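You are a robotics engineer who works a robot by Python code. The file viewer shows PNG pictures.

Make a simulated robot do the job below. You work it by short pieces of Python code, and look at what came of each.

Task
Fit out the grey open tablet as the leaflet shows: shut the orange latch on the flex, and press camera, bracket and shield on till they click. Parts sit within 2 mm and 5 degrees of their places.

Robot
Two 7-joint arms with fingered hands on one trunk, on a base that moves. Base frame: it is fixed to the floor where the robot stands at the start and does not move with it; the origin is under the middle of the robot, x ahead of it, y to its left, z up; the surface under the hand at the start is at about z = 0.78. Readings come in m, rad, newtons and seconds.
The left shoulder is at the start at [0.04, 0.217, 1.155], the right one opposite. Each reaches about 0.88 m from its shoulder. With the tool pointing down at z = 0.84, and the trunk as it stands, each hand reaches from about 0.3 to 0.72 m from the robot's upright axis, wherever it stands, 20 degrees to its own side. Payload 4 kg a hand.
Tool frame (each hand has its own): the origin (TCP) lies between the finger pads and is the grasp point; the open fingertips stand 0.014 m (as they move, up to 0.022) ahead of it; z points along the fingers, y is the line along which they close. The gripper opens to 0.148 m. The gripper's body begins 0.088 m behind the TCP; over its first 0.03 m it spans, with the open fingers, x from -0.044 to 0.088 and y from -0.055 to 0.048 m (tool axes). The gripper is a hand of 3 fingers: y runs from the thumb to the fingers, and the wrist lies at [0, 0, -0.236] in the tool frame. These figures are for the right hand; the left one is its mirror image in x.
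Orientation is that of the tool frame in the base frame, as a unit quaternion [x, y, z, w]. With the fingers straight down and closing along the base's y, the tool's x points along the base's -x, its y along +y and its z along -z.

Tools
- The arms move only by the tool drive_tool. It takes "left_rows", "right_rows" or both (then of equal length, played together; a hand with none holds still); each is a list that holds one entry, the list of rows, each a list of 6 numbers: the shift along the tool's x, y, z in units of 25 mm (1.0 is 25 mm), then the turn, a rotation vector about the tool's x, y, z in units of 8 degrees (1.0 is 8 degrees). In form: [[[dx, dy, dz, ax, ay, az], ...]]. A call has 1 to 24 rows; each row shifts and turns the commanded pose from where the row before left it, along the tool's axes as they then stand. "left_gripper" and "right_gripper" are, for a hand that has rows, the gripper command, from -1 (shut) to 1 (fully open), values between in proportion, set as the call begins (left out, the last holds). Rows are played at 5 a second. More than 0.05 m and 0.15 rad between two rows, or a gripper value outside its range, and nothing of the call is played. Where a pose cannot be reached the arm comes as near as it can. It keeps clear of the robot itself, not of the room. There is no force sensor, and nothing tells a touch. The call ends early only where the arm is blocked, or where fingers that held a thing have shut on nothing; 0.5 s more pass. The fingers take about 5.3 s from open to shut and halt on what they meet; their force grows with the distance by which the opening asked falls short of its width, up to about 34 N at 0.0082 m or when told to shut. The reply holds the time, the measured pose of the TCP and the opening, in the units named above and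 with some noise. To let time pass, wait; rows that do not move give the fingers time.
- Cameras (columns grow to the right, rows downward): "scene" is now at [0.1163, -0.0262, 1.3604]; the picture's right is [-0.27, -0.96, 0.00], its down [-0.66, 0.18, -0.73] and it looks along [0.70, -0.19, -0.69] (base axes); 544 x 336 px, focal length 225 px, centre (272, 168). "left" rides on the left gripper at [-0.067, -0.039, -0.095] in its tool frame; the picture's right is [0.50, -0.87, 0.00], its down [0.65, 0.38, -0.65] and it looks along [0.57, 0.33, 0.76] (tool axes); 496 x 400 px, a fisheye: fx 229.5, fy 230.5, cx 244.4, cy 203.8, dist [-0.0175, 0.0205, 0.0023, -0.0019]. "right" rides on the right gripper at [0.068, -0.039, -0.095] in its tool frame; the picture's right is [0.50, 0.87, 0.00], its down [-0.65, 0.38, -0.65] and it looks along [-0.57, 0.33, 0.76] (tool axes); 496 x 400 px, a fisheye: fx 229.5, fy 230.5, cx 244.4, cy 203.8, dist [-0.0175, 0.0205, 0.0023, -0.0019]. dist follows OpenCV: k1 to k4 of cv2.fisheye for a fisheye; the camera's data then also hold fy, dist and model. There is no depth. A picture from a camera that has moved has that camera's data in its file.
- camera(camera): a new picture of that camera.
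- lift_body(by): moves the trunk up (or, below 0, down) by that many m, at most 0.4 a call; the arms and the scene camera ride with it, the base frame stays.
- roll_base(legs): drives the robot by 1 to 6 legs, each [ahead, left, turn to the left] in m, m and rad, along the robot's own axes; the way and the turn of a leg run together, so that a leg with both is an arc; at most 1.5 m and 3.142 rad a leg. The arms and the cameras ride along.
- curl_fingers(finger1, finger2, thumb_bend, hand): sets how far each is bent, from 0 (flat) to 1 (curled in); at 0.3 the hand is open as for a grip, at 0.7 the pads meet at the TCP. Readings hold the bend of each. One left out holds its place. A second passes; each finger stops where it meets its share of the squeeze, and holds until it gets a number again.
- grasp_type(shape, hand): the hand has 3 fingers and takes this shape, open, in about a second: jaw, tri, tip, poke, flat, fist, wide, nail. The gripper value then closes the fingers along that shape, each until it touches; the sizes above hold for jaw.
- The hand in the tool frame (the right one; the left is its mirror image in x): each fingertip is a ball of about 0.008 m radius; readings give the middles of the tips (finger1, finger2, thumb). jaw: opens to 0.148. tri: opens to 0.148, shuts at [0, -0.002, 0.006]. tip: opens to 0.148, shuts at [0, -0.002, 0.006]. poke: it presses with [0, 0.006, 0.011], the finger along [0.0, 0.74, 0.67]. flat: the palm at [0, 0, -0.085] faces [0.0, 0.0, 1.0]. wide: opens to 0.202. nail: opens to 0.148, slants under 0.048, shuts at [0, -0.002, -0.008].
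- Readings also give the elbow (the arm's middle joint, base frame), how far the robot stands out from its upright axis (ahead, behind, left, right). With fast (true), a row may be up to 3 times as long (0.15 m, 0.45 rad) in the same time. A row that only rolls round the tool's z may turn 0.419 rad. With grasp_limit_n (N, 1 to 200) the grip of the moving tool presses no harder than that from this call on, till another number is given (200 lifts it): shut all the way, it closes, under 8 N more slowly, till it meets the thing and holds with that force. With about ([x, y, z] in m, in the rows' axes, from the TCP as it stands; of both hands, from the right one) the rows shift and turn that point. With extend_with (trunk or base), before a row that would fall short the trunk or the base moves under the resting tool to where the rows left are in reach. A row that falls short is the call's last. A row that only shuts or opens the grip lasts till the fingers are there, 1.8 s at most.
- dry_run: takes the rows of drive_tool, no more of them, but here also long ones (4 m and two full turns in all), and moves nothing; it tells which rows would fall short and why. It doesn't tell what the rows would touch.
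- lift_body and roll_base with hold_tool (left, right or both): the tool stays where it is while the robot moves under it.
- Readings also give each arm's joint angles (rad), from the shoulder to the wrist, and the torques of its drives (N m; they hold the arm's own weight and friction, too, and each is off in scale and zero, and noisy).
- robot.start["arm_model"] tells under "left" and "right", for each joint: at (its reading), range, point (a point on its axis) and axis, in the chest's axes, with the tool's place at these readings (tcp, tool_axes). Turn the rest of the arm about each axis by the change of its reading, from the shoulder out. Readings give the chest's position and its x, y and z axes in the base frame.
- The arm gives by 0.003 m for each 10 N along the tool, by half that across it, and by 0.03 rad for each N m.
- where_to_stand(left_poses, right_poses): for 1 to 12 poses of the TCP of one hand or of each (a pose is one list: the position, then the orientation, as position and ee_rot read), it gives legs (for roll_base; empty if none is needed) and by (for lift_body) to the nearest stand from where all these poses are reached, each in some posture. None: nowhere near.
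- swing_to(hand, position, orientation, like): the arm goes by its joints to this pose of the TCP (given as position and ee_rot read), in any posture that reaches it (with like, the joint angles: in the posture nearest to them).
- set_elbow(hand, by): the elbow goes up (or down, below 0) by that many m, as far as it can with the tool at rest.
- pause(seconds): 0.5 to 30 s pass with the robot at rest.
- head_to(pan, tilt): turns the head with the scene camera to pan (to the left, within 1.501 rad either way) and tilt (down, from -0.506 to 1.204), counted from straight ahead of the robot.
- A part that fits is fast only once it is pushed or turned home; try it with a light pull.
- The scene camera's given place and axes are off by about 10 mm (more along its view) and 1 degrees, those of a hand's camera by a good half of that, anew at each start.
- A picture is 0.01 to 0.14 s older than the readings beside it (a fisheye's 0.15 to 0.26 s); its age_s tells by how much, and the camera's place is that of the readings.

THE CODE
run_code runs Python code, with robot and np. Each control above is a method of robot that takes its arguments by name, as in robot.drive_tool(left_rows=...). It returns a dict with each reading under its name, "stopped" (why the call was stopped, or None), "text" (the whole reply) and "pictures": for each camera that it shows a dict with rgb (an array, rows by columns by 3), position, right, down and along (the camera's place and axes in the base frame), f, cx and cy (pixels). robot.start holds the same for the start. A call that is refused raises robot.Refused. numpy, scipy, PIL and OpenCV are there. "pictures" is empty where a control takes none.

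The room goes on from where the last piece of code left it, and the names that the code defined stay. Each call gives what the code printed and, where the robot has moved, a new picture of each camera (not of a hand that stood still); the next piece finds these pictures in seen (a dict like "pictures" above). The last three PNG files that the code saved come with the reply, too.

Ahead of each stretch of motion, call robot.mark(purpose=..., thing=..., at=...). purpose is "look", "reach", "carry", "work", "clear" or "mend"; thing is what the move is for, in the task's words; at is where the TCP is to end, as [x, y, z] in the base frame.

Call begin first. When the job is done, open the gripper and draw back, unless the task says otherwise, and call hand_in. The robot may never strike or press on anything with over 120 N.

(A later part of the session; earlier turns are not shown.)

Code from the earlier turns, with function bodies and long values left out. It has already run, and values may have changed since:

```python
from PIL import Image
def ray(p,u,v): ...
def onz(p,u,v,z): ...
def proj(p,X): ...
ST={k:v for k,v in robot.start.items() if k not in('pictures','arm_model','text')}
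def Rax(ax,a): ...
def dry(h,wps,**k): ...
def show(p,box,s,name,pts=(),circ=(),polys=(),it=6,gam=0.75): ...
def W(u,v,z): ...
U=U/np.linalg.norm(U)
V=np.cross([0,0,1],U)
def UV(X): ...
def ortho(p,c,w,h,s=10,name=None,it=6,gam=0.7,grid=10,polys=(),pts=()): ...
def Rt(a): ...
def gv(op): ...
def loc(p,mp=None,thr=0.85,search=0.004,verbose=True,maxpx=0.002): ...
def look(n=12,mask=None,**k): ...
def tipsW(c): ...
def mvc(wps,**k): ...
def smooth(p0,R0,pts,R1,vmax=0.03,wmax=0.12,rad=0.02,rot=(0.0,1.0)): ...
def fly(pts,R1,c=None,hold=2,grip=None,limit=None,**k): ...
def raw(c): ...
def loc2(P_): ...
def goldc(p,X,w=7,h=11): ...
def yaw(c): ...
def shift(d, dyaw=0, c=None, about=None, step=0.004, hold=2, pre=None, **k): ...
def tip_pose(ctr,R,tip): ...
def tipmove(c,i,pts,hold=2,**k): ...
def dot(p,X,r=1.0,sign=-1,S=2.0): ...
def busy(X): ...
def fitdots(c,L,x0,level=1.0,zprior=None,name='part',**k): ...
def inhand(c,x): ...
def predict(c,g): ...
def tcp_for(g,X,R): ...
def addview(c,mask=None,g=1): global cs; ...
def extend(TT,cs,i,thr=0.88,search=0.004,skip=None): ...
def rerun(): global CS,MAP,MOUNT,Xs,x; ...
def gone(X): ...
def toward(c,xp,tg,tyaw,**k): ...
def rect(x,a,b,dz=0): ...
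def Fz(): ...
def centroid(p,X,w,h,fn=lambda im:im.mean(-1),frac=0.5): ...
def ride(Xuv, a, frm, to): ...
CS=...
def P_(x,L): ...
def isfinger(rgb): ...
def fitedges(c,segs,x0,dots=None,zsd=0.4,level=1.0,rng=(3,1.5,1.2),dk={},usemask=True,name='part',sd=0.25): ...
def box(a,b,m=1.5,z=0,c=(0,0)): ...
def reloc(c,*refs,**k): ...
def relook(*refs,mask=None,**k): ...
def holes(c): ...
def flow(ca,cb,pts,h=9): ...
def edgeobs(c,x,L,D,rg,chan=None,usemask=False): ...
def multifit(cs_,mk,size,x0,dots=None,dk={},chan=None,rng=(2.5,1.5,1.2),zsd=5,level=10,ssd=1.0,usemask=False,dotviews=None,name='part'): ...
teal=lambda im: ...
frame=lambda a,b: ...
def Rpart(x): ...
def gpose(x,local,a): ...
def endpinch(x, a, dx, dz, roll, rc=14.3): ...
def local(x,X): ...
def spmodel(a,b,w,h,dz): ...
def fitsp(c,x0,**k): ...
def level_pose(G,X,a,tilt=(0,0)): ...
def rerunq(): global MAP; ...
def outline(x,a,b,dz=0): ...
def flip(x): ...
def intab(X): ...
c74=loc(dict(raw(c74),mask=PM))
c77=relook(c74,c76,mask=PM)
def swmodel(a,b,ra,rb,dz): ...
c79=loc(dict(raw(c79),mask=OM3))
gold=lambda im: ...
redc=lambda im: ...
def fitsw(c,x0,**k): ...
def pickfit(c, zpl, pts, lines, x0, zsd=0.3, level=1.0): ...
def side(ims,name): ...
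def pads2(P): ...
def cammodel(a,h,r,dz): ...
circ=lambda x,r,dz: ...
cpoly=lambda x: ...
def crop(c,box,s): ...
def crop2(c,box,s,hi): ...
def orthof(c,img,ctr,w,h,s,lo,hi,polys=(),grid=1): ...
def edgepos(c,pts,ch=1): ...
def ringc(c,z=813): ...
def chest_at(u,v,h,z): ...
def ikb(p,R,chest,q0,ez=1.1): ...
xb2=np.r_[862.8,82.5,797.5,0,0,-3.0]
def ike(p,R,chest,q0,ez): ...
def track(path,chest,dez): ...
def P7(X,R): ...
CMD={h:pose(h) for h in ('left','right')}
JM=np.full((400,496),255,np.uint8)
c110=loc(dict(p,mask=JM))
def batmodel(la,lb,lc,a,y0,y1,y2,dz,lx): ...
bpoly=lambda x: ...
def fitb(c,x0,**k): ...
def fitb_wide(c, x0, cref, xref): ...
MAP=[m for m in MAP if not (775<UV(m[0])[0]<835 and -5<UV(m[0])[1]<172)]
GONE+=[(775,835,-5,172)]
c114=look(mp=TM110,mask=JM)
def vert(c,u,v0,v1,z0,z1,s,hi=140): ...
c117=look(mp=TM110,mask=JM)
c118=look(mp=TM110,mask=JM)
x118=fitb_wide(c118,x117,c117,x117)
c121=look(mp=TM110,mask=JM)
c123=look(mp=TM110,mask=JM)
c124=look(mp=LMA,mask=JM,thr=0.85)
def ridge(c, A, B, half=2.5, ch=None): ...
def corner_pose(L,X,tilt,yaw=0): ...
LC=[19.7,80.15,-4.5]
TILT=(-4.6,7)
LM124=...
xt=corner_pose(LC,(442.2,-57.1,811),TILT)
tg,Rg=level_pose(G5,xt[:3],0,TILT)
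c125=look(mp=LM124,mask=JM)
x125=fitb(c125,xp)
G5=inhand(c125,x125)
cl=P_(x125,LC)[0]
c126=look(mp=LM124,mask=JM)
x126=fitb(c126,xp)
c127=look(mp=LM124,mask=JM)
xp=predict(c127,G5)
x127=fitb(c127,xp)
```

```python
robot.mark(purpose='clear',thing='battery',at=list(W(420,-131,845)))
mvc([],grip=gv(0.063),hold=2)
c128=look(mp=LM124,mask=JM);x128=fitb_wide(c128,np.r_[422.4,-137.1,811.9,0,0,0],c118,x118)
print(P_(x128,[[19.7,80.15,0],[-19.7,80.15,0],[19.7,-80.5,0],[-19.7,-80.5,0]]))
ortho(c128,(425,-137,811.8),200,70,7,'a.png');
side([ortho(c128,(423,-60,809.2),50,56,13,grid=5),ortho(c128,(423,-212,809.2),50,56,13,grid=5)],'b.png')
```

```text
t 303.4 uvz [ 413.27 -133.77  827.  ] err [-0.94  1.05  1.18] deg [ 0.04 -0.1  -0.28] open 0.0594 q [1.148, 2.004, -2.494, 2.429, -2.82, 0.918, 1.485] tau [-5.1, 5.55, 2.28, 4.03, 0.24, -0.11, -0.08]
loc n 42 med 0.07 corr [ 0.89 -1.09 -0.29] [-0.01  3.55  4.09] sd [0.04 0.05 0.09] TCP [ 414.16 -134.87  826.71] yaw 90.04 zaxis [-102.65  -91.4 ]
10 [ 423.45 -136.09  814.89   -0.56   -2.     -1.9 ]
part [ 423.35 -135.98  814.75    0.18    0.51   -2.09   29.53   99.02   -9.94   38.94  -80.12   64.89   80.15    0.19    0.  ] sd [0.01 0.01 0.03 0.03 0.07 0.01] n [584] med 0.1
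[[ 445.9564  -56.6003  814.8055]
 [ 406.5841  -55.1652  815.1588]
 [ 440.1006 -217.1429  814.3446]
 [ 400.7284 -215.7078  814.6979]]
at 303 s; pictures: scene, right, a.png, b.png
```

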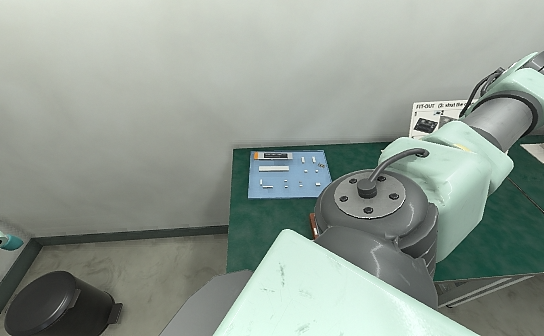

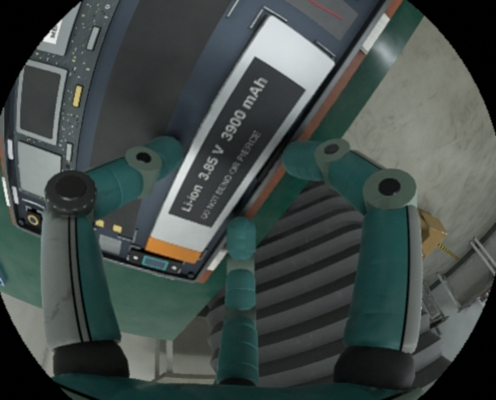

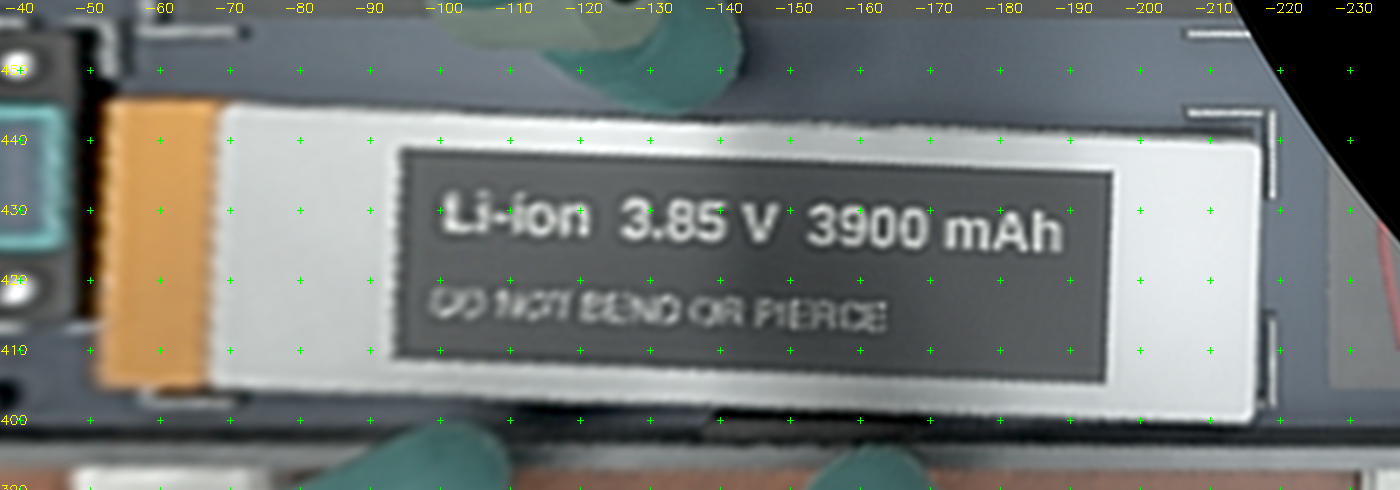

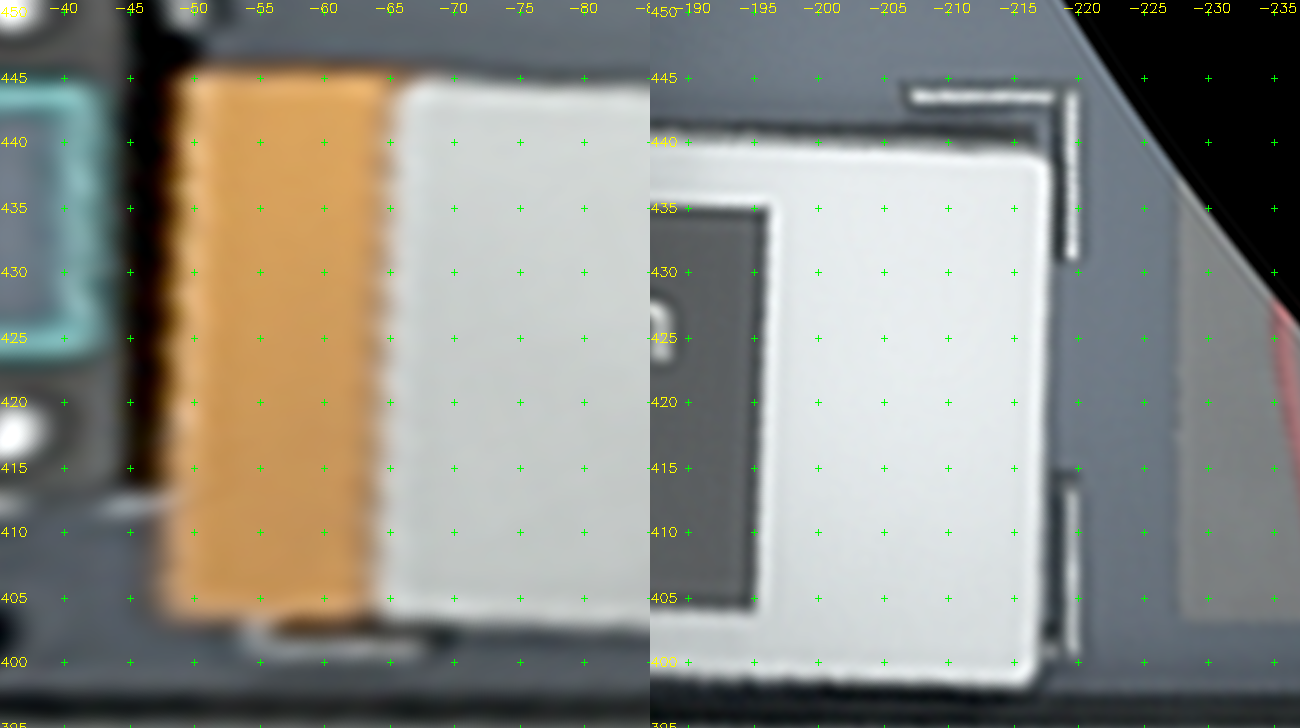

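```python
print(np.round(c128['tips']*1e3,1),np.round(np.linalg.norm(c128['tips'][:,:2],axis=1)*1e3,1),ST['right_bend'],[UV(t) for t in tipsW(c128)])
side([show(c,(120,110,360,280),3,None) for c in (c121,c128)],'a.png')
Image.fromarray(np.vstack([np.hstack([ortho(c,(396,-222,z),60,24,8,grid=5)[0] for c in (c128,c124,CS[18])]) for z in (812,813,814)]+[np.hstack([ortho(c,(396,-75,z),60,24,8,grid=5)[0] for c in (c74,c77,c79)]) for z in (812,813,814)])).save('b.png')
```

```text
[[ 29.1  19.3   5.1]
 [-27.4  17.2   3.6]
 [  0.9 -39.    5.5]] [34.9 32.4 39. ] [0.56, 0.57, 0.53] [array([ 394.46, -164.14,  826.31]), array([ 396.67, -107.76,  822.39]), array([ 452.39, -136.61,  817.36])]
at 303 s; pictures: a.png, b.png
```

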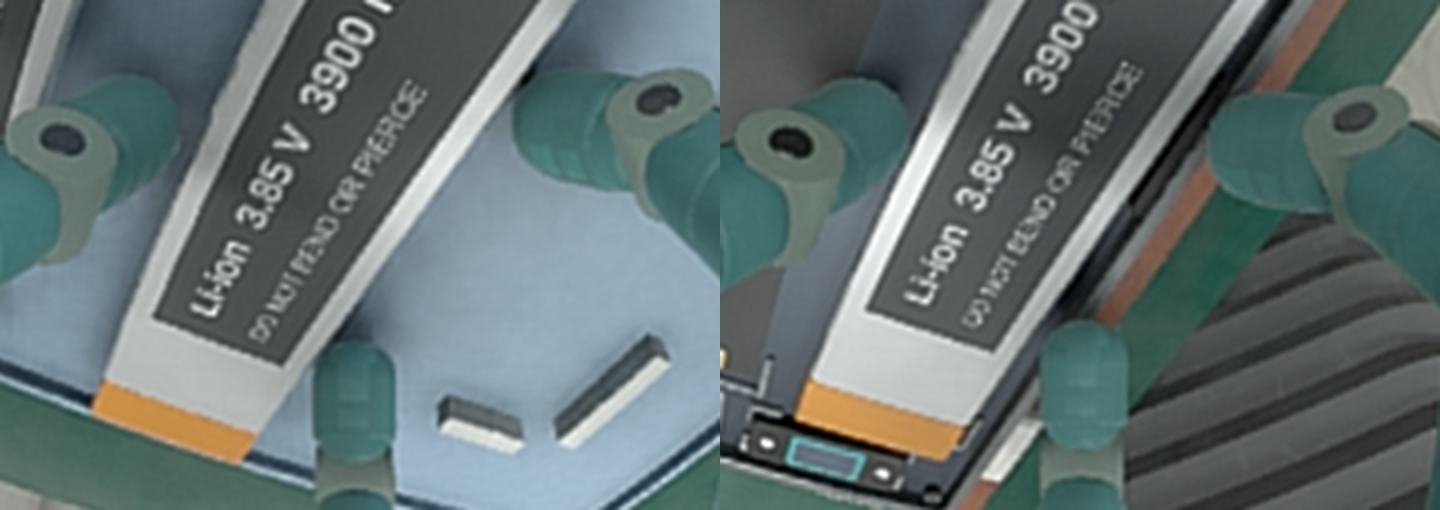

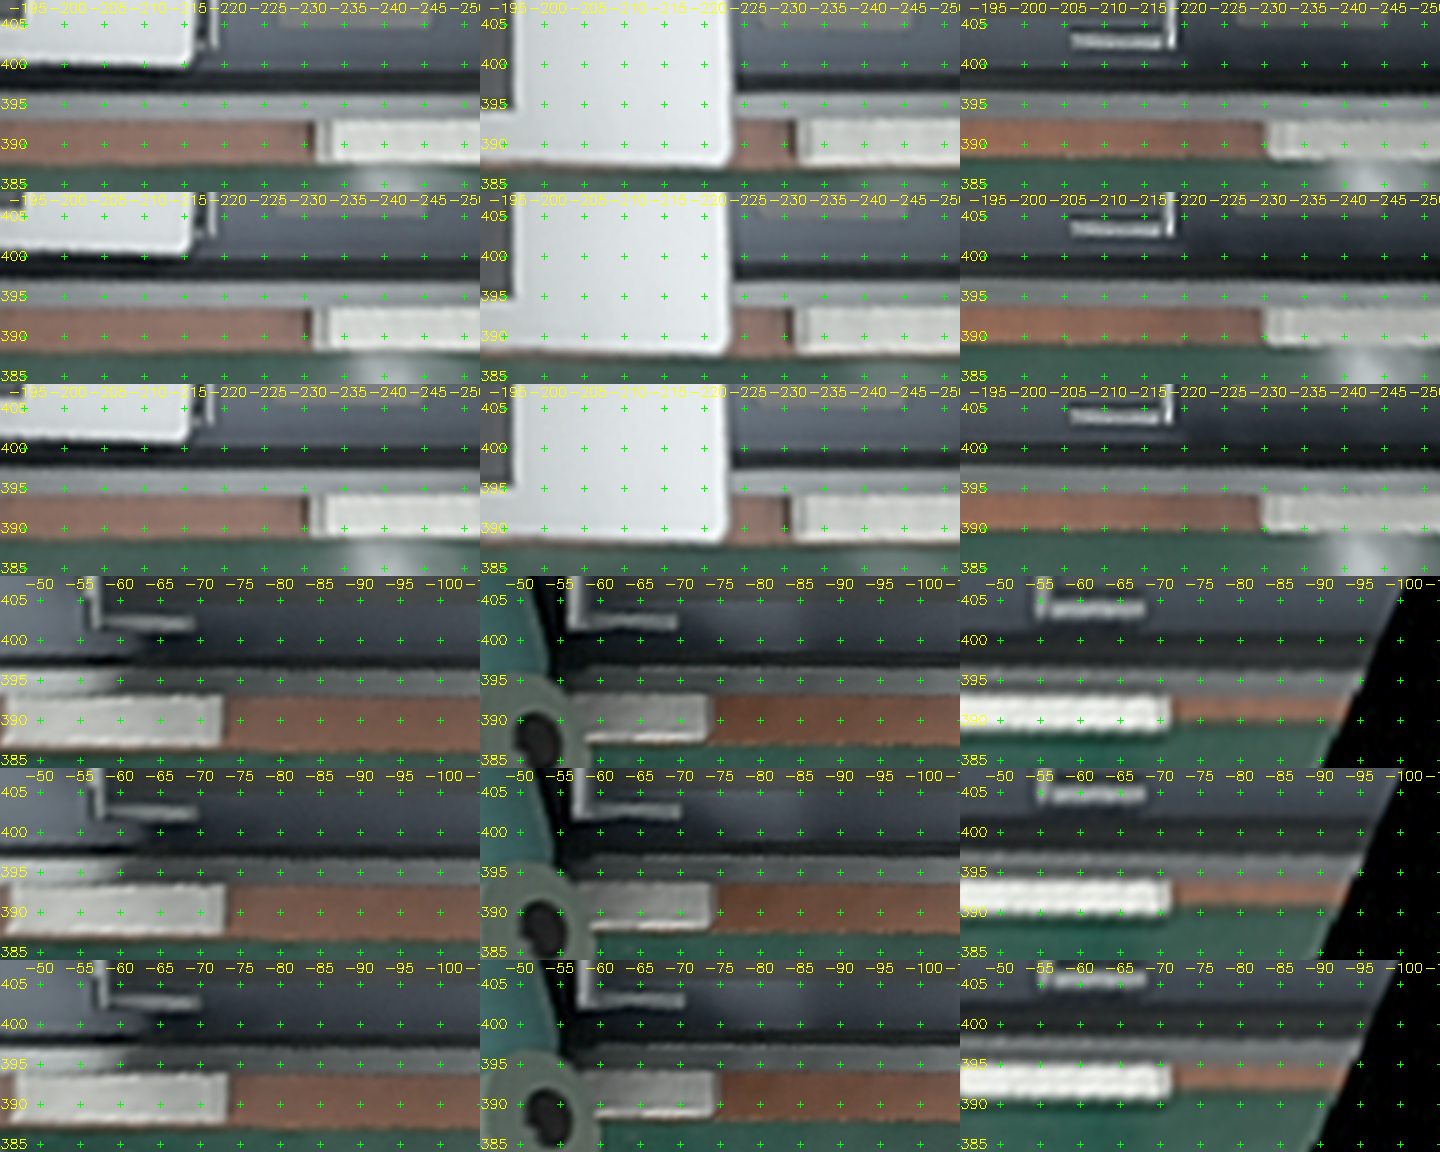

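```python
TJ=np.array([[34.2,19.8,5.8],[-34.2,19.8,5.8],[0,-39.5,5.8]])*1e-3
Rn=Rax(U,1.0)@Rax(V,4.5)@Rt(90)
pn=W(393.5,-198,823.3)-Rn@TJ[0];print([UV(pn+Rn@t) for t in TJ])
robot.mark(purpose='mend',thing='battery',at=list(pn+W(6,0,0)))
p0=UV(c128['tcp'][0]);q_=UV(pn)
fly([(p0[0],p0[1],p0[2]+4),(q_[0],q_[1],q_[2]+4),tuple(q_)],Rn,c=c128,vmax=0.01,rad=0.004,rot=(0.15,0.9),limit=30,hold=2)
c129=look(mp=LM124,mask=JM);x129=fitb(c129,x128)
print(np.round(c129['tips']*1e3,1),[UV(t) for t in tipsW(c129)])
```

```text
[array([ 393.5, -198. ,  823.3]), array([ 393.5 , -129.61,  824.49]), array([ 452.62, -163.72,  819.24])]
t 305.1 uvz [ 412.74 -163.38  827.  ] err [-0.95  0.5  -1.12] deg [-0.23  0.22 -0.26] open 0.0628 q [1.124, 2.157, -2.51, 2.332, -2.683, 0.635, 1.325] tau [-6.13, 5.93, 2.14, 3.11, 0.14, 0.11, -0.1]
loc n 37 med 0.13 corr [ 0.37 -0.11  0.22] [ 1.59 -1.89  4.22] sd [0.06 0.07 0.1 ] TCP [ 413.11 -163.5   827.22] yaw 89.98 zaxis [-80.35  15.03]
part [ 423.46 -136.22  814.76    0.14    0.11   -2.22   29.53   99.02   -9.94   38.94  -80.12   64.89   80.15    0.19    0.  ] sd [0.01 0.02 0.04 0.04 0.09 0.02] n [586] med 0.14
[[ 34.2  20.4   6.5]
 [-34.1  19.5   5.5]
 [ -0.1 -40.    6.1]] [array([ 392.24, -197.61,  821.86]), array([ 393.24, -129.33,  823.82]), array([ 452.49, -163.27,  817.92])]
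at 305 s; pictures: scene, right
```

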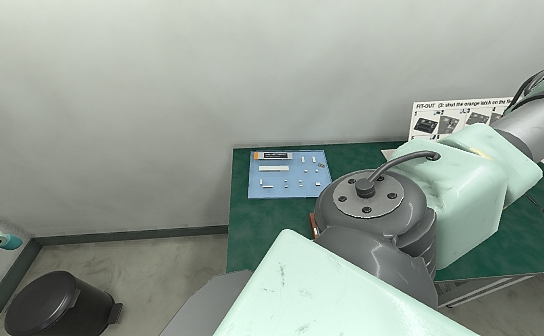

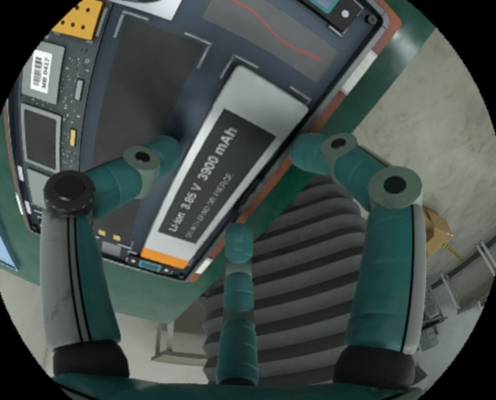

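```python
TAU0=np.array(ST['right_joint torques'])
shift((6.5,0,0.2),step=0.0025,hold=2)
c130=look(mp=LM124,mask=JM);x130=fitb(c130,x129)
BC=[[19.7,80.15,0],[-19.7,80.15,0],[19.7,-80.5,0],[-19.7,-80.5,0]]
print(np.round(c130['tips']*1e3,1),[UV(t) for t in tipsW(c130)],Fz());print(np.round(P_(x130,BC),1))
```

```text
t 306.3 uvz [ 419.59 -163.01  827.5 ] err [-0.6   0.87 -0.82] deg [-0.14  0.14 -0.17] open 0.0628 q [1.107, 2.145, -2.484, 2.321, -2.653, 0.623, 1.319] tau [-7.06, 5.53, 2.21, 2.59, 0.12, -0.06, -0.06]
loc n 28 med 0.16 corr [0.01 0.14 0.12] [ 0.13 -0.93  3.06] sd [0.06 0.07 0.09] TCP [ 419.6  -162.87  827.62] yaw 90.00 zaxis [-79.97  15.14]
part [ 423.98 -136.32  814.9     0.01    0.06   -1.92   29.53   99.02   -9.94   38.94  -80.12   64.89   80.15    0.19    0.  ] sd [0.02 0.02 0.05 0.04 0.09 0.02] n [561] med 0.18
[[ 34.2  20.4   6.5]
 [-34.1  19.5   5.5]
 [ -0.1 -40.    6.1]] [array([ 398.74, -196.99,  822.25]), array([ 399.72, -128.71,  824.21]), array([ 458.98, -162.62,  818.34])] [0.  1.1 0.6]
[[ 446.4  -56.9  814.9]
 [ 407.   -55.6  814.9]
 [ 441.  -217.4  814.9]
 [ 401.6 -216.1  814.9]]
at 306 s; pictures: scene, right
```

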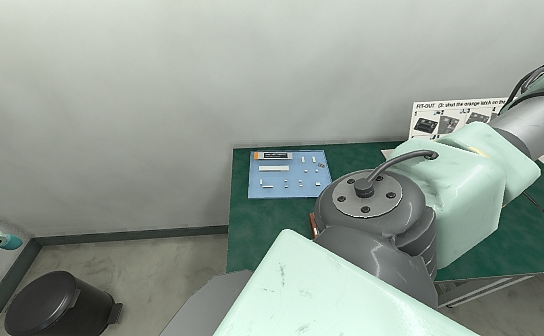

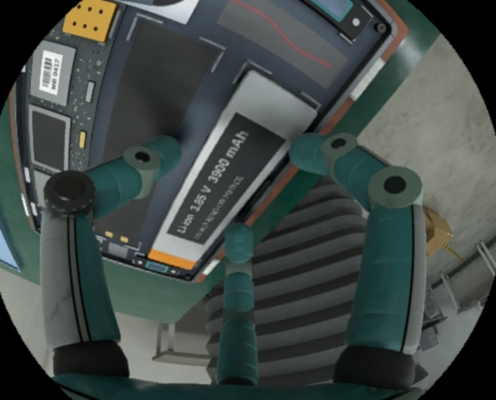

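```python
shift((1.3,-0.3,-0.2),hold=2)
c131=look(mp=LM124,mask=JM);x131=fitb(c131,x130)
print(np.round(c131['tips']*1e3,1),[UV(t) for t in tipsW(c131)],Fz());print(np.round(P_(x131,BC),1))
side([ortho(c131,(423,-60,809.2),50,56,13,grid=5),ortho(c131,(423,-212,809.2),50,56,13,grid=5)],'b.png')
```

```text
t 307.2 uvz [ 420.33 -163.68  828.3 ] err [-1.16  0.5   0.18] deg [-0.14  0.14 -0.17] open 0.0628 q [1.103, 2.143, -2.478, 2.316, -2.646, 0.618, 1.318] tau [-6.83, 6.32, 2.28, 2.49, 0.09, 0.04, -0.08]
loc n 26 med 0.14 corr [ 0.72  0.56 -0.9 ] [-0.55 -0.72  2.7 ] sd [0.06 0.06 0.1 ] TCP [ 421.05 -163.13  827.4 ] yaw 89.98 zaxis [-80.17  14.49]
part [ 424.01 -136.27  815.     -0.06   -0.11   -1.9    29.53   99.02   -9.94   38.94  -80.12   64.89   80.15    0.19    0.  ] sd [0.02 0.02 0.05 0.04 0.09 0.02] n [550] med 0.18
[[ 34.2  20.4   6.5]
 [-34.1  19.5   5.5]
 [ -0.1 -40.    6.1]] [array([ 400.18, -197.24,  822.06]), array([ 401.18, -128.96,  823.98]), array([ 460.43, -162.91,  818.12])] [-0.6  1.6 -1.8]
[[ 446.4  -56.8  815. ]
 [ 407.   -55.5  814.9]
 [ 441.  -217.4  815.1]
 [ 401.7 -216.1  815. ]]
at 307 s; pictures: scene, b.png
```

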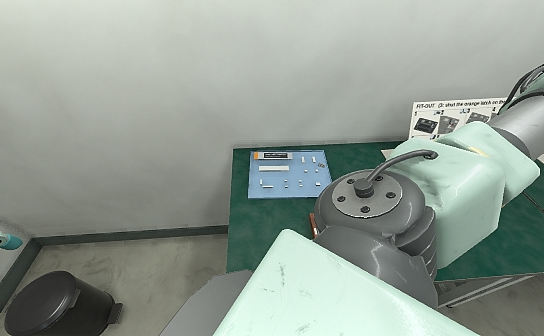

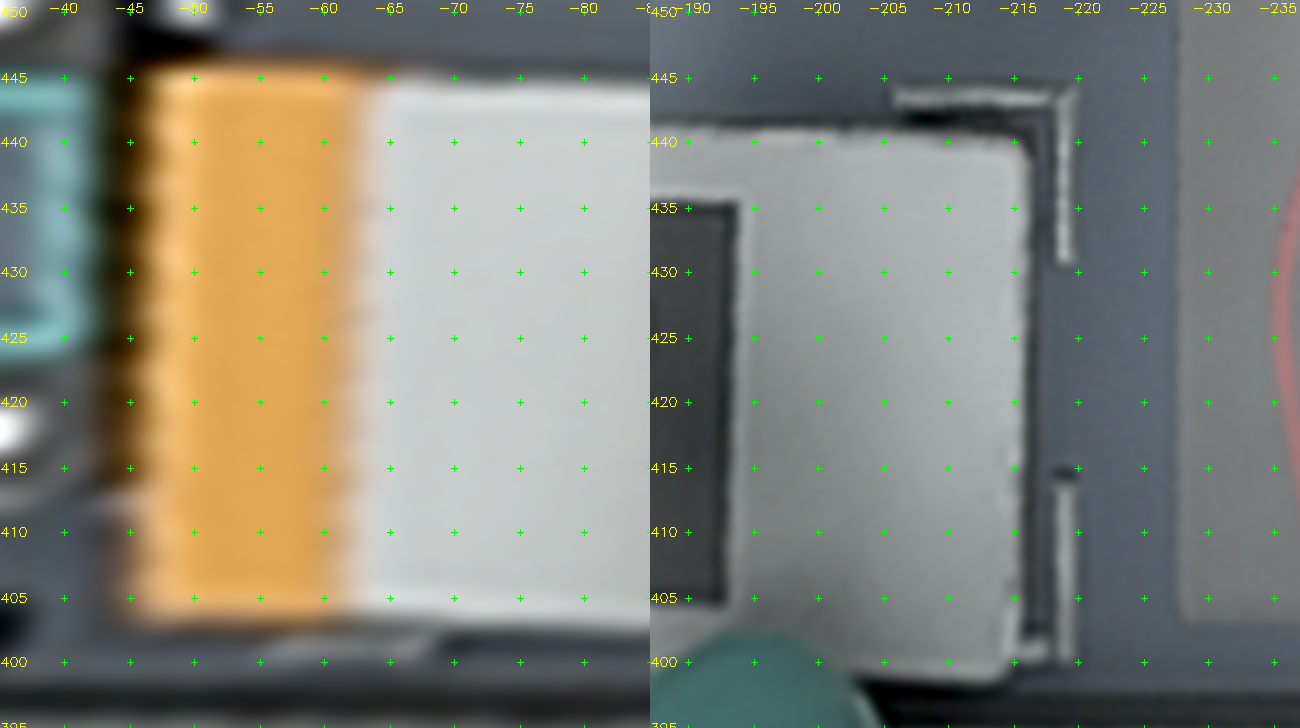

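```python
LM131=[(X,c131) for X,uv in c131['ob']]+[(W(*p),c131) for p in [(443.5,-219,809.2),(455.2,-219,809.2),(497,-219,809.2),(497,-208,809.2),(467,-219,809.2),(431,-219,809.2),(413,-219,809.2),(463,-228.5,807.5),(463,-246,807.5),(404,-228.5,807.5)]]
shift((1.0,0,-0.9),hold=2)
c132=look(mp=LM131,mask=JM);x132=fitb(c132,x131)
print(np.round(c132['tips']*1e3,1),[UV(t) for t in tipsW(c132)],Fz());print(np.round(P_(x132,BC),1))
side([ortho(c,(415,-205,812),50,70,11,grid=5) for c in (c131,c132)],'b.png')
```

```text
t 308.0 uvz [ 420.65 -164.33  827.1 ] err [-1.84 -0.15 -0.12] deg [-0.23  0.22 -0.26] open 0.0636 q [1.101, 2.138, -2.477, 2.313, -2.641, 0.62, 1.318] tau [-5.64, 5.3, 1.69, 2.65, -0.13, 0.03, -0.05]
loc n 30 med 0.14 corr [ 1.26  0.64 -0.13] [-1.27 -0.28  3.05] sd [0.04 0.04 0.08] TCP [ 421.91 -163.7   826.97] yaw 89.91 zaxis [-81.93  12.28]
part [ 424.13 -136.23  814.97    0.03    0.2    -1.89   29.53   99.02   -9.94   38.94  -80.12   64.89   80.15    0.19    0.  ] sd [0.02 0.02 0.05 0.04 0.09 0.02] n [549] med 0.18
[[ 34.2  20.4   6.5]
 [-34.1  19.5   5.5]
 [ -0.1 -40.    6.1]] [array([ 401.  , -197.81,  821.75]), array([ 402.08, -129.52,  823.51]), array([ 461.28, -163.54,  817.62])] [ 0.4 -0.3  6. ]
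[[ 446.5  -56.8  814.9]
 [ 407.1  -55.5  815.1]
 [ 441.2 -217.3  814.9]
 [ 401.8 -216.   815. ]]
at 308 s; pictures: scene, b.png
```

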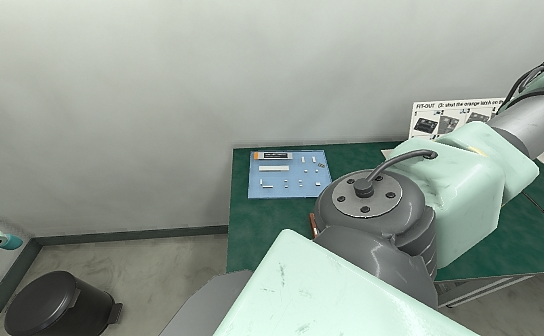

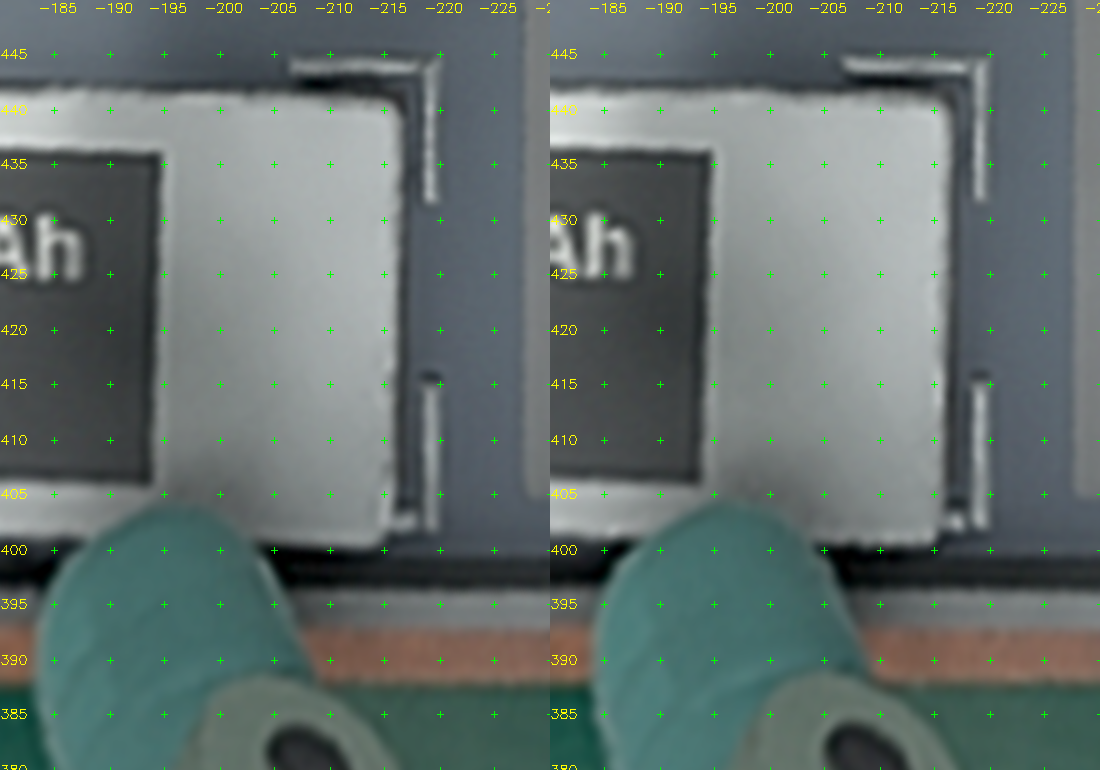

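```python
shift((2.0,0,0.2),step=0.001,hold=2)
c133=look(mp=LM131,mask=JM);x133=fitb(c133,x132)
print(np.round(c133['tips']*1e3,1),[UV(t) for t in tipsW(c133)],Fz());print(np.round(P_(x133,BC),1))
side([ortho(c,(415,-205,812),50,70,11,grid=5) for c in (c132,c133)],'b.png')
```

```text
t 309.1 uvz [ 424.3  -164.26  825.8 ] err [-0.19 -0.08 -1.62] deg [-0.23  0.21 -0.17] open 0.0626 q [1.101, 2.135, -2.473, 2.309, -2.634, 0.616, 1.316] tau [-6.14, 6.47, 1.88, 3.12, -0.02, -0.03, -0.04]
loc n 18 med 0.06 corr [-0.2   0.49  0.14] [-0.83  0.46  1.82] sd [0.05 0.05 0.12] TCP [ 424.1  -163.77  825.94] yaw 89.93 zaxis [-82.61  12.74]
part [ 424.66 -136.2   813.81    0.83   -0.26   -1.44   29.53   99.02   -9.94   38.94  -80.12   64.89   80.15    0.19   -0.  ] sd [0.02 0.03 0.05 0.04 0.09 0.02] n [544] med 0.18
[[ 36.   19.4   5.8]
 [-34.1  19.5   5.5]
 [ -0.1 -40.    6.1]] [array([ 404.25, -199.69,  821.31]), array([ 404.26, -129.6 ,  822.5 ]), array([ 463.46, -163.6 ,  816.56])] [ 0.2  0.5 -1.4]
[[ 446.4  -56.6  815.1]
 [ 407.   -55.6  814.9]
 [ 442.3 -217.2  812.7]
 [ 402.9 -216.2  812.6]]
at 309 s; pictures: scene, b.png
```

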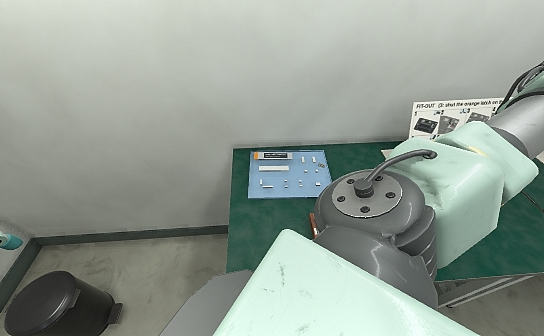

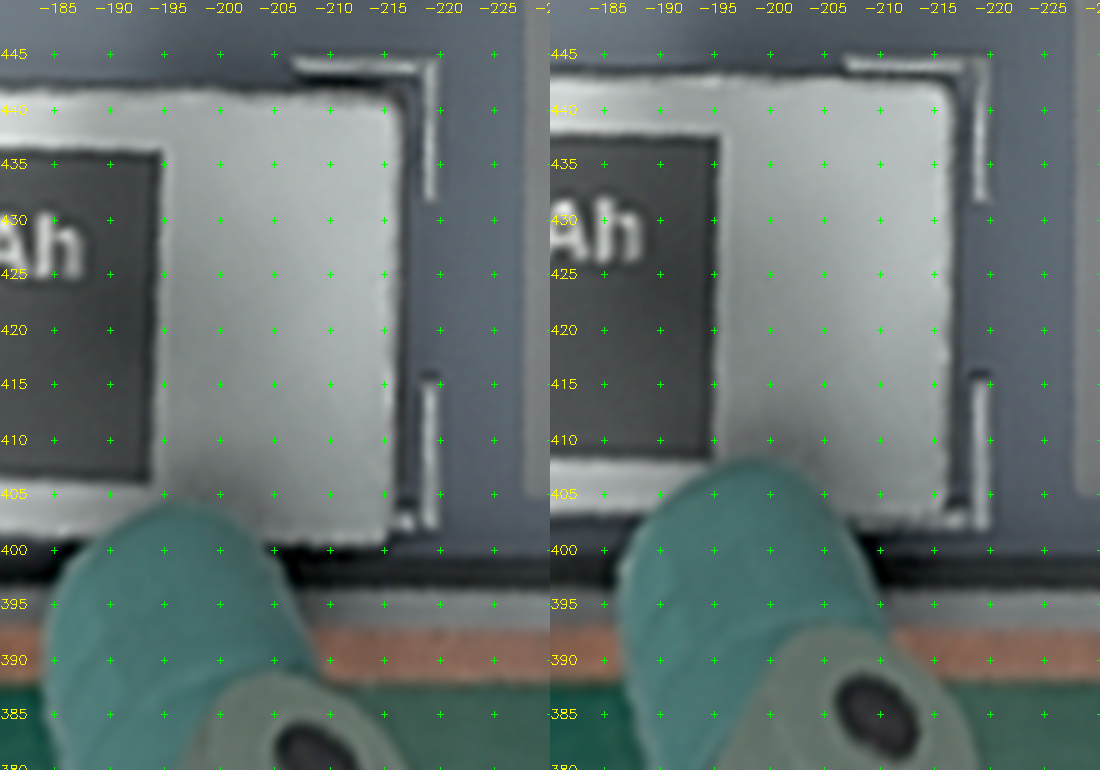

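```python
th=UV(tipsW(c133)[2]);p0=UV(c133['tcp'][0]);d=p0-th
robot.mark(purpose='mend',thing='battery',at=list(W(*(d+[447.8,-76.5,817.5]))))
CMD['right']=(c133['tcp'][0].copy(),c133['tcp'][1].copy())
R=CMD['right'][1]
wps=smooth(*CMD['right'],[W(*(p0+[-2,4,3])),W(*(d+[455.5,-78,819.5])),W(*(d+[454.5,-74.5,817.6]))],R,vmax=0.025,rad=0.004)+[(W(*(d+[448.3,-76.2,817.5])),R,0.0021)]
mvc(wps,hold=2)
c134=look(mp=LM124,mask=JM);x134=fitb_wide(c134,x133,c118,x118)
print(np.round(c134['tips']*1e3,1),[UV(t) for t in tipsW(c134)],Fz());print(np.round(P_(x134,BC),1))
ortho(c134,(425,-75,809.5),80,70,11,'b.png',grid=5);
```

```text
t 312.4 uvz [408.22 -76.11 826.7 ] err [-0.72  0.26 -0.18] deg [ 0.22 -0.17 -0.2 ] open 0.0631 q [1.843, 2.51, -2.56, 2.51, -2.782, 1.595, 0.663] tau [-7.6, -2.47, 4.34, 5.32, 0.06, 0.17, -0.09]
loc n 7 med 0.1 corr [ 0.79 -0.63  0.55] [-0.28 -0.38  1.  ] sd [0.36 0.32 0.51] TCP [409.01 -76.74 827.25] yaw 89.79 zaxis [-79.26  16.51]
5 [ 421.98 -137.62  812.56    0.76   -0.05   -0.7 ]
part [ 422.03 -137.41  812.63    0.09    0.19   -0.31   29.53   99.02   -9.94   38.94  -80.12   64.89   80.15    0.19    0.  ] sd [0.02 0.04 0.07 0.04 0.13 0.02] n [406] med 0.1
[[ 34.2  19.4   5.8]
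 [-34.1  19.5   5.5]
 [ -0.1 -40.    6.1]] [array([ 389.09, -110.79,  822.45]), array([389.26, -42.51, 823.87]), array([448.4 , -76.63, 818.  ])] [ -5.2   3.7 -20.7]
[[ 442.2  -57.4  812.7]
 [ 402.8  -57.2  812.8]
 [ 441.3 -218.   812.4]
 [ 401.9 -217.8  812.6]]
at 312 s; pictures: scene, right, b.png
```

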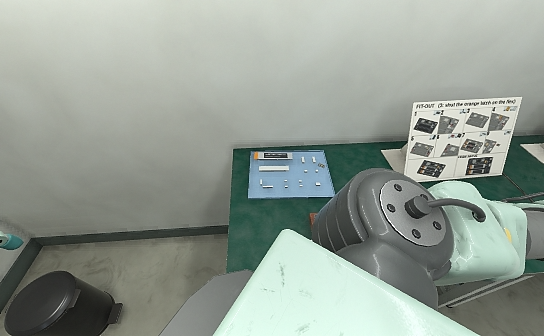

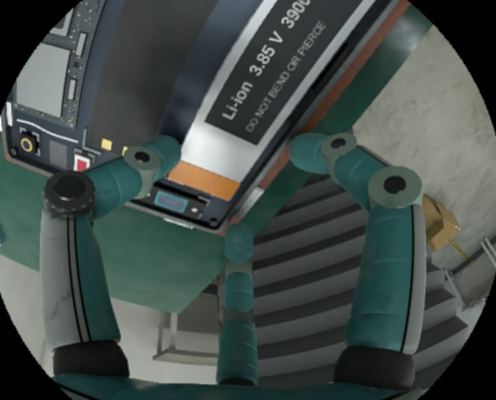

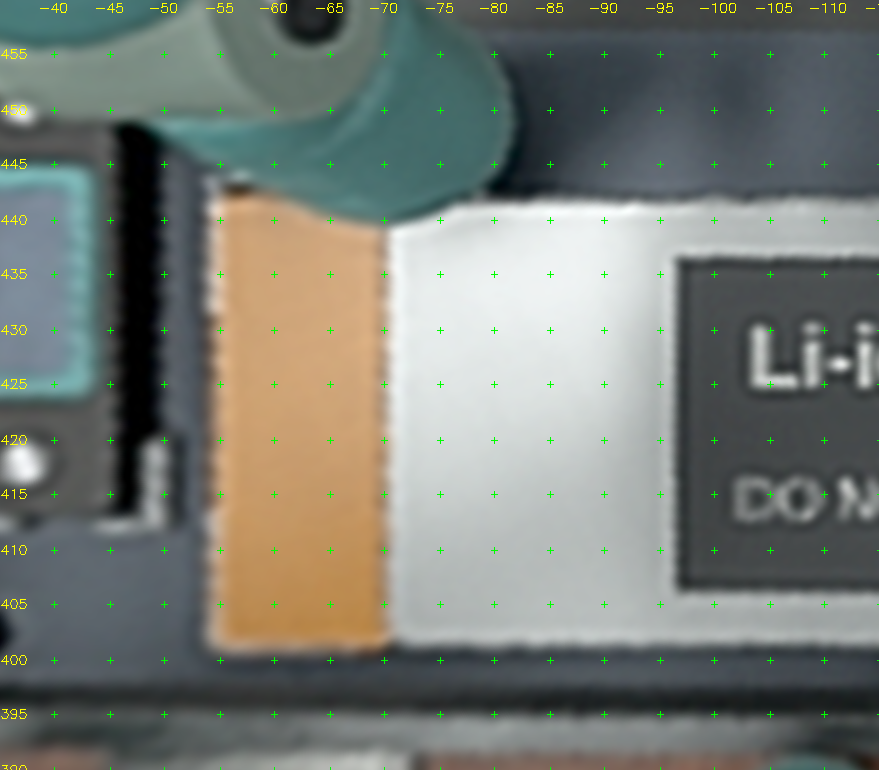

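```python
c=c121;p,R=c['tcp']
def onplane_tool(c,px,py,x):
    p,R=c['tcp'];o=R.T@(c['position']-p);d=R.T@np.ravel(ray(c,np.array([px]),np.array([py])));return np.round((o+d*(x*1e-3-o[0])/d[0])*1e3,1)
for px in [(67,188),(45,190),(43,210),(45,260),(50,340),(141,156)]:
    print(px,[onplane_tool(c,*px,x) for x in (10,13)])
show(c121,(0,100,250,400),4,'a.png')
c=c117
for px in [(72,150),(73,100),(78,50)]: print(UV(onz(c,*px,0.7805)))
ortho(c117,(900,60,780.5),200,140,5,'b.png');
```

```text
(67, 188) [array([ 10. , -62. , -47.4]), array([ 13. , -60.4, -49.8])]
(45, 190) [array([ 10. , -67.8, -51.7]), array([ 13. , -65.8, -53.9])]
(43, 210) [array([ 10. , -64. , -58.2]), array([ 13. , -62.2, -60. ])]
(45, 260) [array([ 10. , -55.4, -70.9]), array([ 13. , -54.1, -72. ])]
(50, 340) [array([ 10. , -46.7, -87.6]), array([ 13. , -45.9, -87.9])]
(141, 156) [array([ 10. , -46.7, -18. ]), array([ 13. , -45.9, -22.1])]
[911.85 139.64 780.5 ]
[913.27  97.74 780.5 ]
[915.04  62.73 780.5 ]
at 312 s; pictures: a.png, b.png
```

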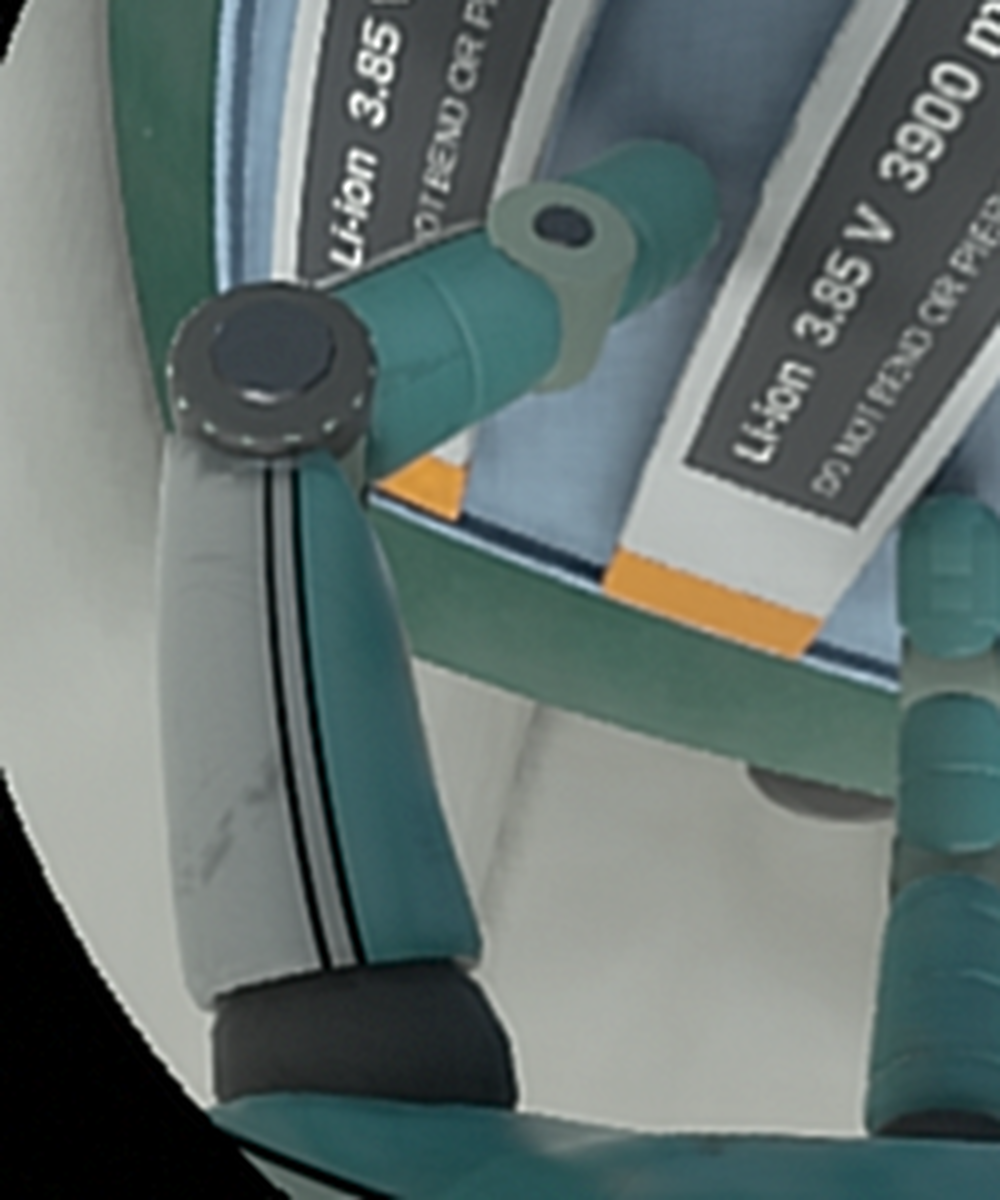

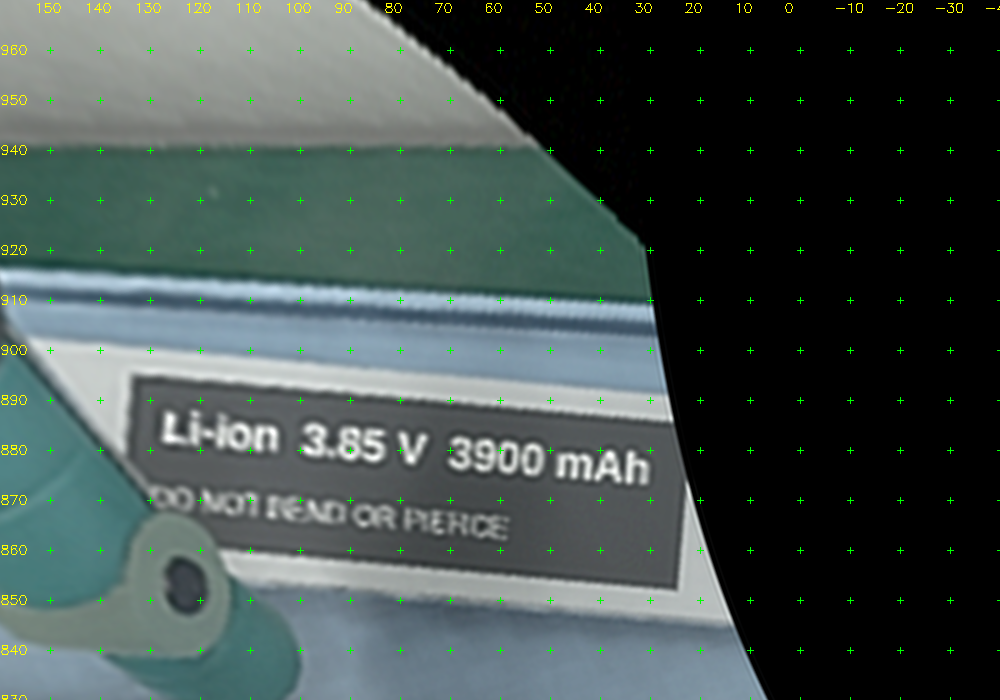

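```python
GONE+=[(398,447,-220,-53)];MAP=[m for m in MAP if not gone(m[0])]
tg,Rg=gpose(xb2,[-11,0,24],90);p0=UV(c134['tcp'][0])
robot.mark(purpose='reach',thing='battery',at=list(W(tg[0]+1,tg[1],802.3)))
pts=[(p0[0]+12,p0[1]+1,845),(tg[0]-25,tg[1]-8,835),tg]
CMD['right']=(c134['tcp'][0].copy(),c134['tcp'][1].copy())
wps=smooth(*CMD['right'],[W(*p) for p in pts],Rg,vmax=0.04,rad=0.012);o=dry('right',wps+[(W(tg[0]+4,tg[1],799),Rg)],step=0.049,astep=0.149)
if 'every row' in o['text']:
    fly(pts,Rg,c=c134,vmax=0.04,rad=0.012,grip=gv(0.066),hold=3)
    TMB=[m for m in MAP if UV(m[0])[0]>640]+[(W(*P_(xb2,L)[0]),c110) for L in ([14.7,-59.4,0],[-14.7,-59.4,0],[19,-79,0],[-19,-79,0])]
    c135=look(mp=TMB,mask=JM);x135=fitb_wide(c135,xb2,c118,x118)
    print(local(x135,c135['tcp'][0]),[local(x135,t) for t in tipsW(c135)])
```

```text
20 right hand would fall short: row 2 (row 2: joint 3, 4 at its end (1 is at the shoulder); short by 0.01 m and 0.0 rad; another posture of the arm reaches the last pose; with extend_with the robot looks for a place from which the rows are in reach)
right fingertips at the last pose, as now bent (base frame): [[0.83, -0.104, 0.793], [0.845, -0.038, 0.793], [0.895, -0.085, 0.793]]
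at 312 s; pictures: scene
```

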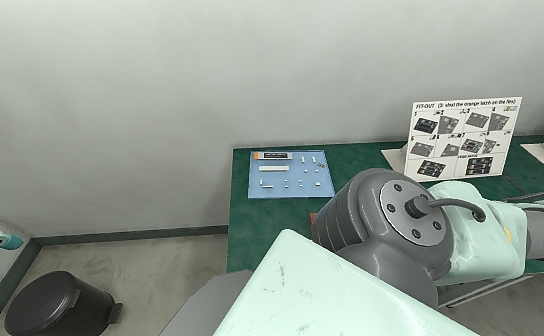

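```python
pts=[(p0[0]+55,p0[1]-8,845),(tg[0]-25,tg[1]-8,835),tg]
wps=smooth(*CMD['right'],[W(*p) for p in pts],Rg,vmax=0.04,rad=0.025,rot=(0.1,0.9));o=dry('right',wps+[(W(tg[0]+4,tg[1],799),Rg)],step=0.049,astep=0.149)
if 'every row' in o['text']:
    fly(pts,Rg,c=c134,vmax=0.04,rad=0.025,rot=(0.1,0.9),grip=gv(0.066),hold=3)
    TMB=[m for m in MAP if UV(m[0])[0]>640]+[(W(*P_(xb2,L)[0]),c110) for L in ([14.7,-59.4,0],[-14.7,-59.4,0],[19,-79,0],[-19,-79,0])]
    c135=look(mp=TMB,mask=JM);x135=fitb_wide(c135,xb2,c118,x118)
    print(local(x135,c135['tcp'][0]),[local(x135,t) for t in tipsW(c135)])
```

```text
20 every row is in reach
right fingertips at the last pose, as now bent (base frame): [[0.83, -0.104, 0.794], [0.845, -0.038, 0.794], [0.895, -0.085, 0.794]]
t 317.5 uvz [851.92  84.22 821.7 ] err [0.11 1.14 0.2 ] deg [0.23 0.26 0.1 ] open 0.0652 q [1.356, 1.162, -2.059, 0.909, -1.485, 1.154, 0.309] tau [11.65, 4.22, 4.35, -1.19, -0.02, -0.02, -0.05]
loc n 7 med 0.41 corr [-1.73 -1.6   1.38] [-0.6   0.26  1.2 ] sd [0.27 0.11 0.42] TCP [850.19  82.62 823.08] yaw 87.17 zaxis [-4.78  3.34]
10 [865.22  81.34 799.96  -0.11   0.51  -5.16]
part [865.25  81.44 799.81   0.2    0.37  -5.33  29.53  99.02  -9.94  38.94 -80.12  64.89  80.15   0.19  -0.  ] sd [0.01 0.01 0.03 0.03 0.1  0.01] n [586] med 0.1
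[-15.26  -0.16  23.17] [array([-34.21, -35.92,  17.34]), array([-36.6 ,  34.75,  16.93]), array([25.18,  2.41, 16.44])]
at 317 s; pictures: scene, right
```

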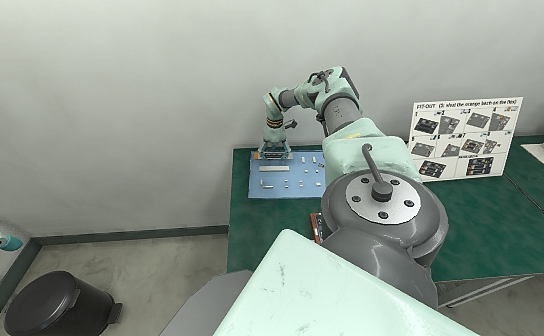

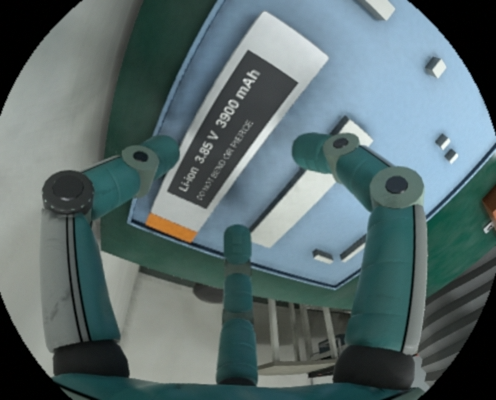

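```python
GONE+=[(835,895,-5,172)];MAP=[m for m in MAP if not gone(m[0])]
TMB=[m for m in MAP if UV(m[0])[0]>640]+[(W(*p),c117) for p in [(735.5,48,793),(705.5,49,793),(724,140,793),(745,139,793),(710,133,793)]]
c135=loc(dict(raw(c135),mask=JM),mp=TMB,thr=0.8);x135=fitb_wide(c135,xb2,c118,x118)
for X,uv in c135['ob']: print(UV(X),np.round(proj(c135,X)-uv,2))
for c in (c110,c114,c117,c121,c123): fitb_wide(c,xb2,c118,x118)
ortho(c135,(845,80,793),200,150,6,'a.png');
```

```text
loc n 2 med 0.18 corr [ 0.82 -0.53 -1.65] [-0.71 -1.46  0.46] sd [0.57 0.62 0.48] TCP [852.74  83.69 820.05] yaw 87.13 zaxis [-3.06  3.24]
10 [867.74  82.36 796.96   0.08   0.03  -5.27]
part [867.84  82.5  796.8    0.2    0.27  -5.37  29.53  99.02  -9.94  38.94 -80.12  64.89  80.15   0.19  -0.  ] sd [0.01 0.01 0.03 0.03 0.1  0.01] n [586] med 0.1
[724.59 143.52 793.17] [-0.08 -0.3 ]
[724.49 143.62 793.53] [0.03 0.03]
7 [862.75  81.61 798.1    0.44   1.96  -4.26]
part [862.03  81.83 797.62  -0.46  -1.23  -3.76  29.53  99.02  -9.94  38.94 -80.12  64.89  80.15   0.19   0.  ] sd [0.04 0.02 0.05 0.05 0.07 0.04] n [383] med 0.1
6 [862.66  81.59 797.1    0.13  -0.63  -3.67]
part [861.97  81.73 797.34  -0.41  -1.21  -3.66  29.53  99.02  -9.94  38.94 -80.12  64.89  80.15   0.19   0.  ] sd [0.04 0.02 0.04 0.04 0.05 0.04] n [379] med 0.08
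7 [868.68  83.18 793.62   0.18  -8.4   -4.39]
part [868.15  82.63 795.89   0.41   0.01  -4.94  29.53  99.02  -9.94  38.94 -80.12  64.89  80.15   0.19  -0.  ] sd [0.03 0.02 0.1  0.07 0.17 0.03] n [378] med 0.1
4 [868.61  82.6  795.98   0.94   1.2   -4.73]
part [868.23  82.35 796.37   0.25  -0.26  -5.03  29.53  99.02  -9.94  38.94 -80.12  64.89  80.15   0.19  -0.  ] sd [0.03 0.03 0.08 0.06 0.14 0.04] n [347] med 0.11
5 [868.55  82.47 796.18   0.39  -1.1   -4.64]
part [868.38  82.49 796.36   0.2    0.05  -4.9   29.53  99.02  -9.94  38.94 -80.12  64.89  80.15   0.19  -0.  ] sd [0.03 0.02 0.09 0.06 0.15 0.03] n [379] med 0.1
at 317 s; pictures: a.png
```

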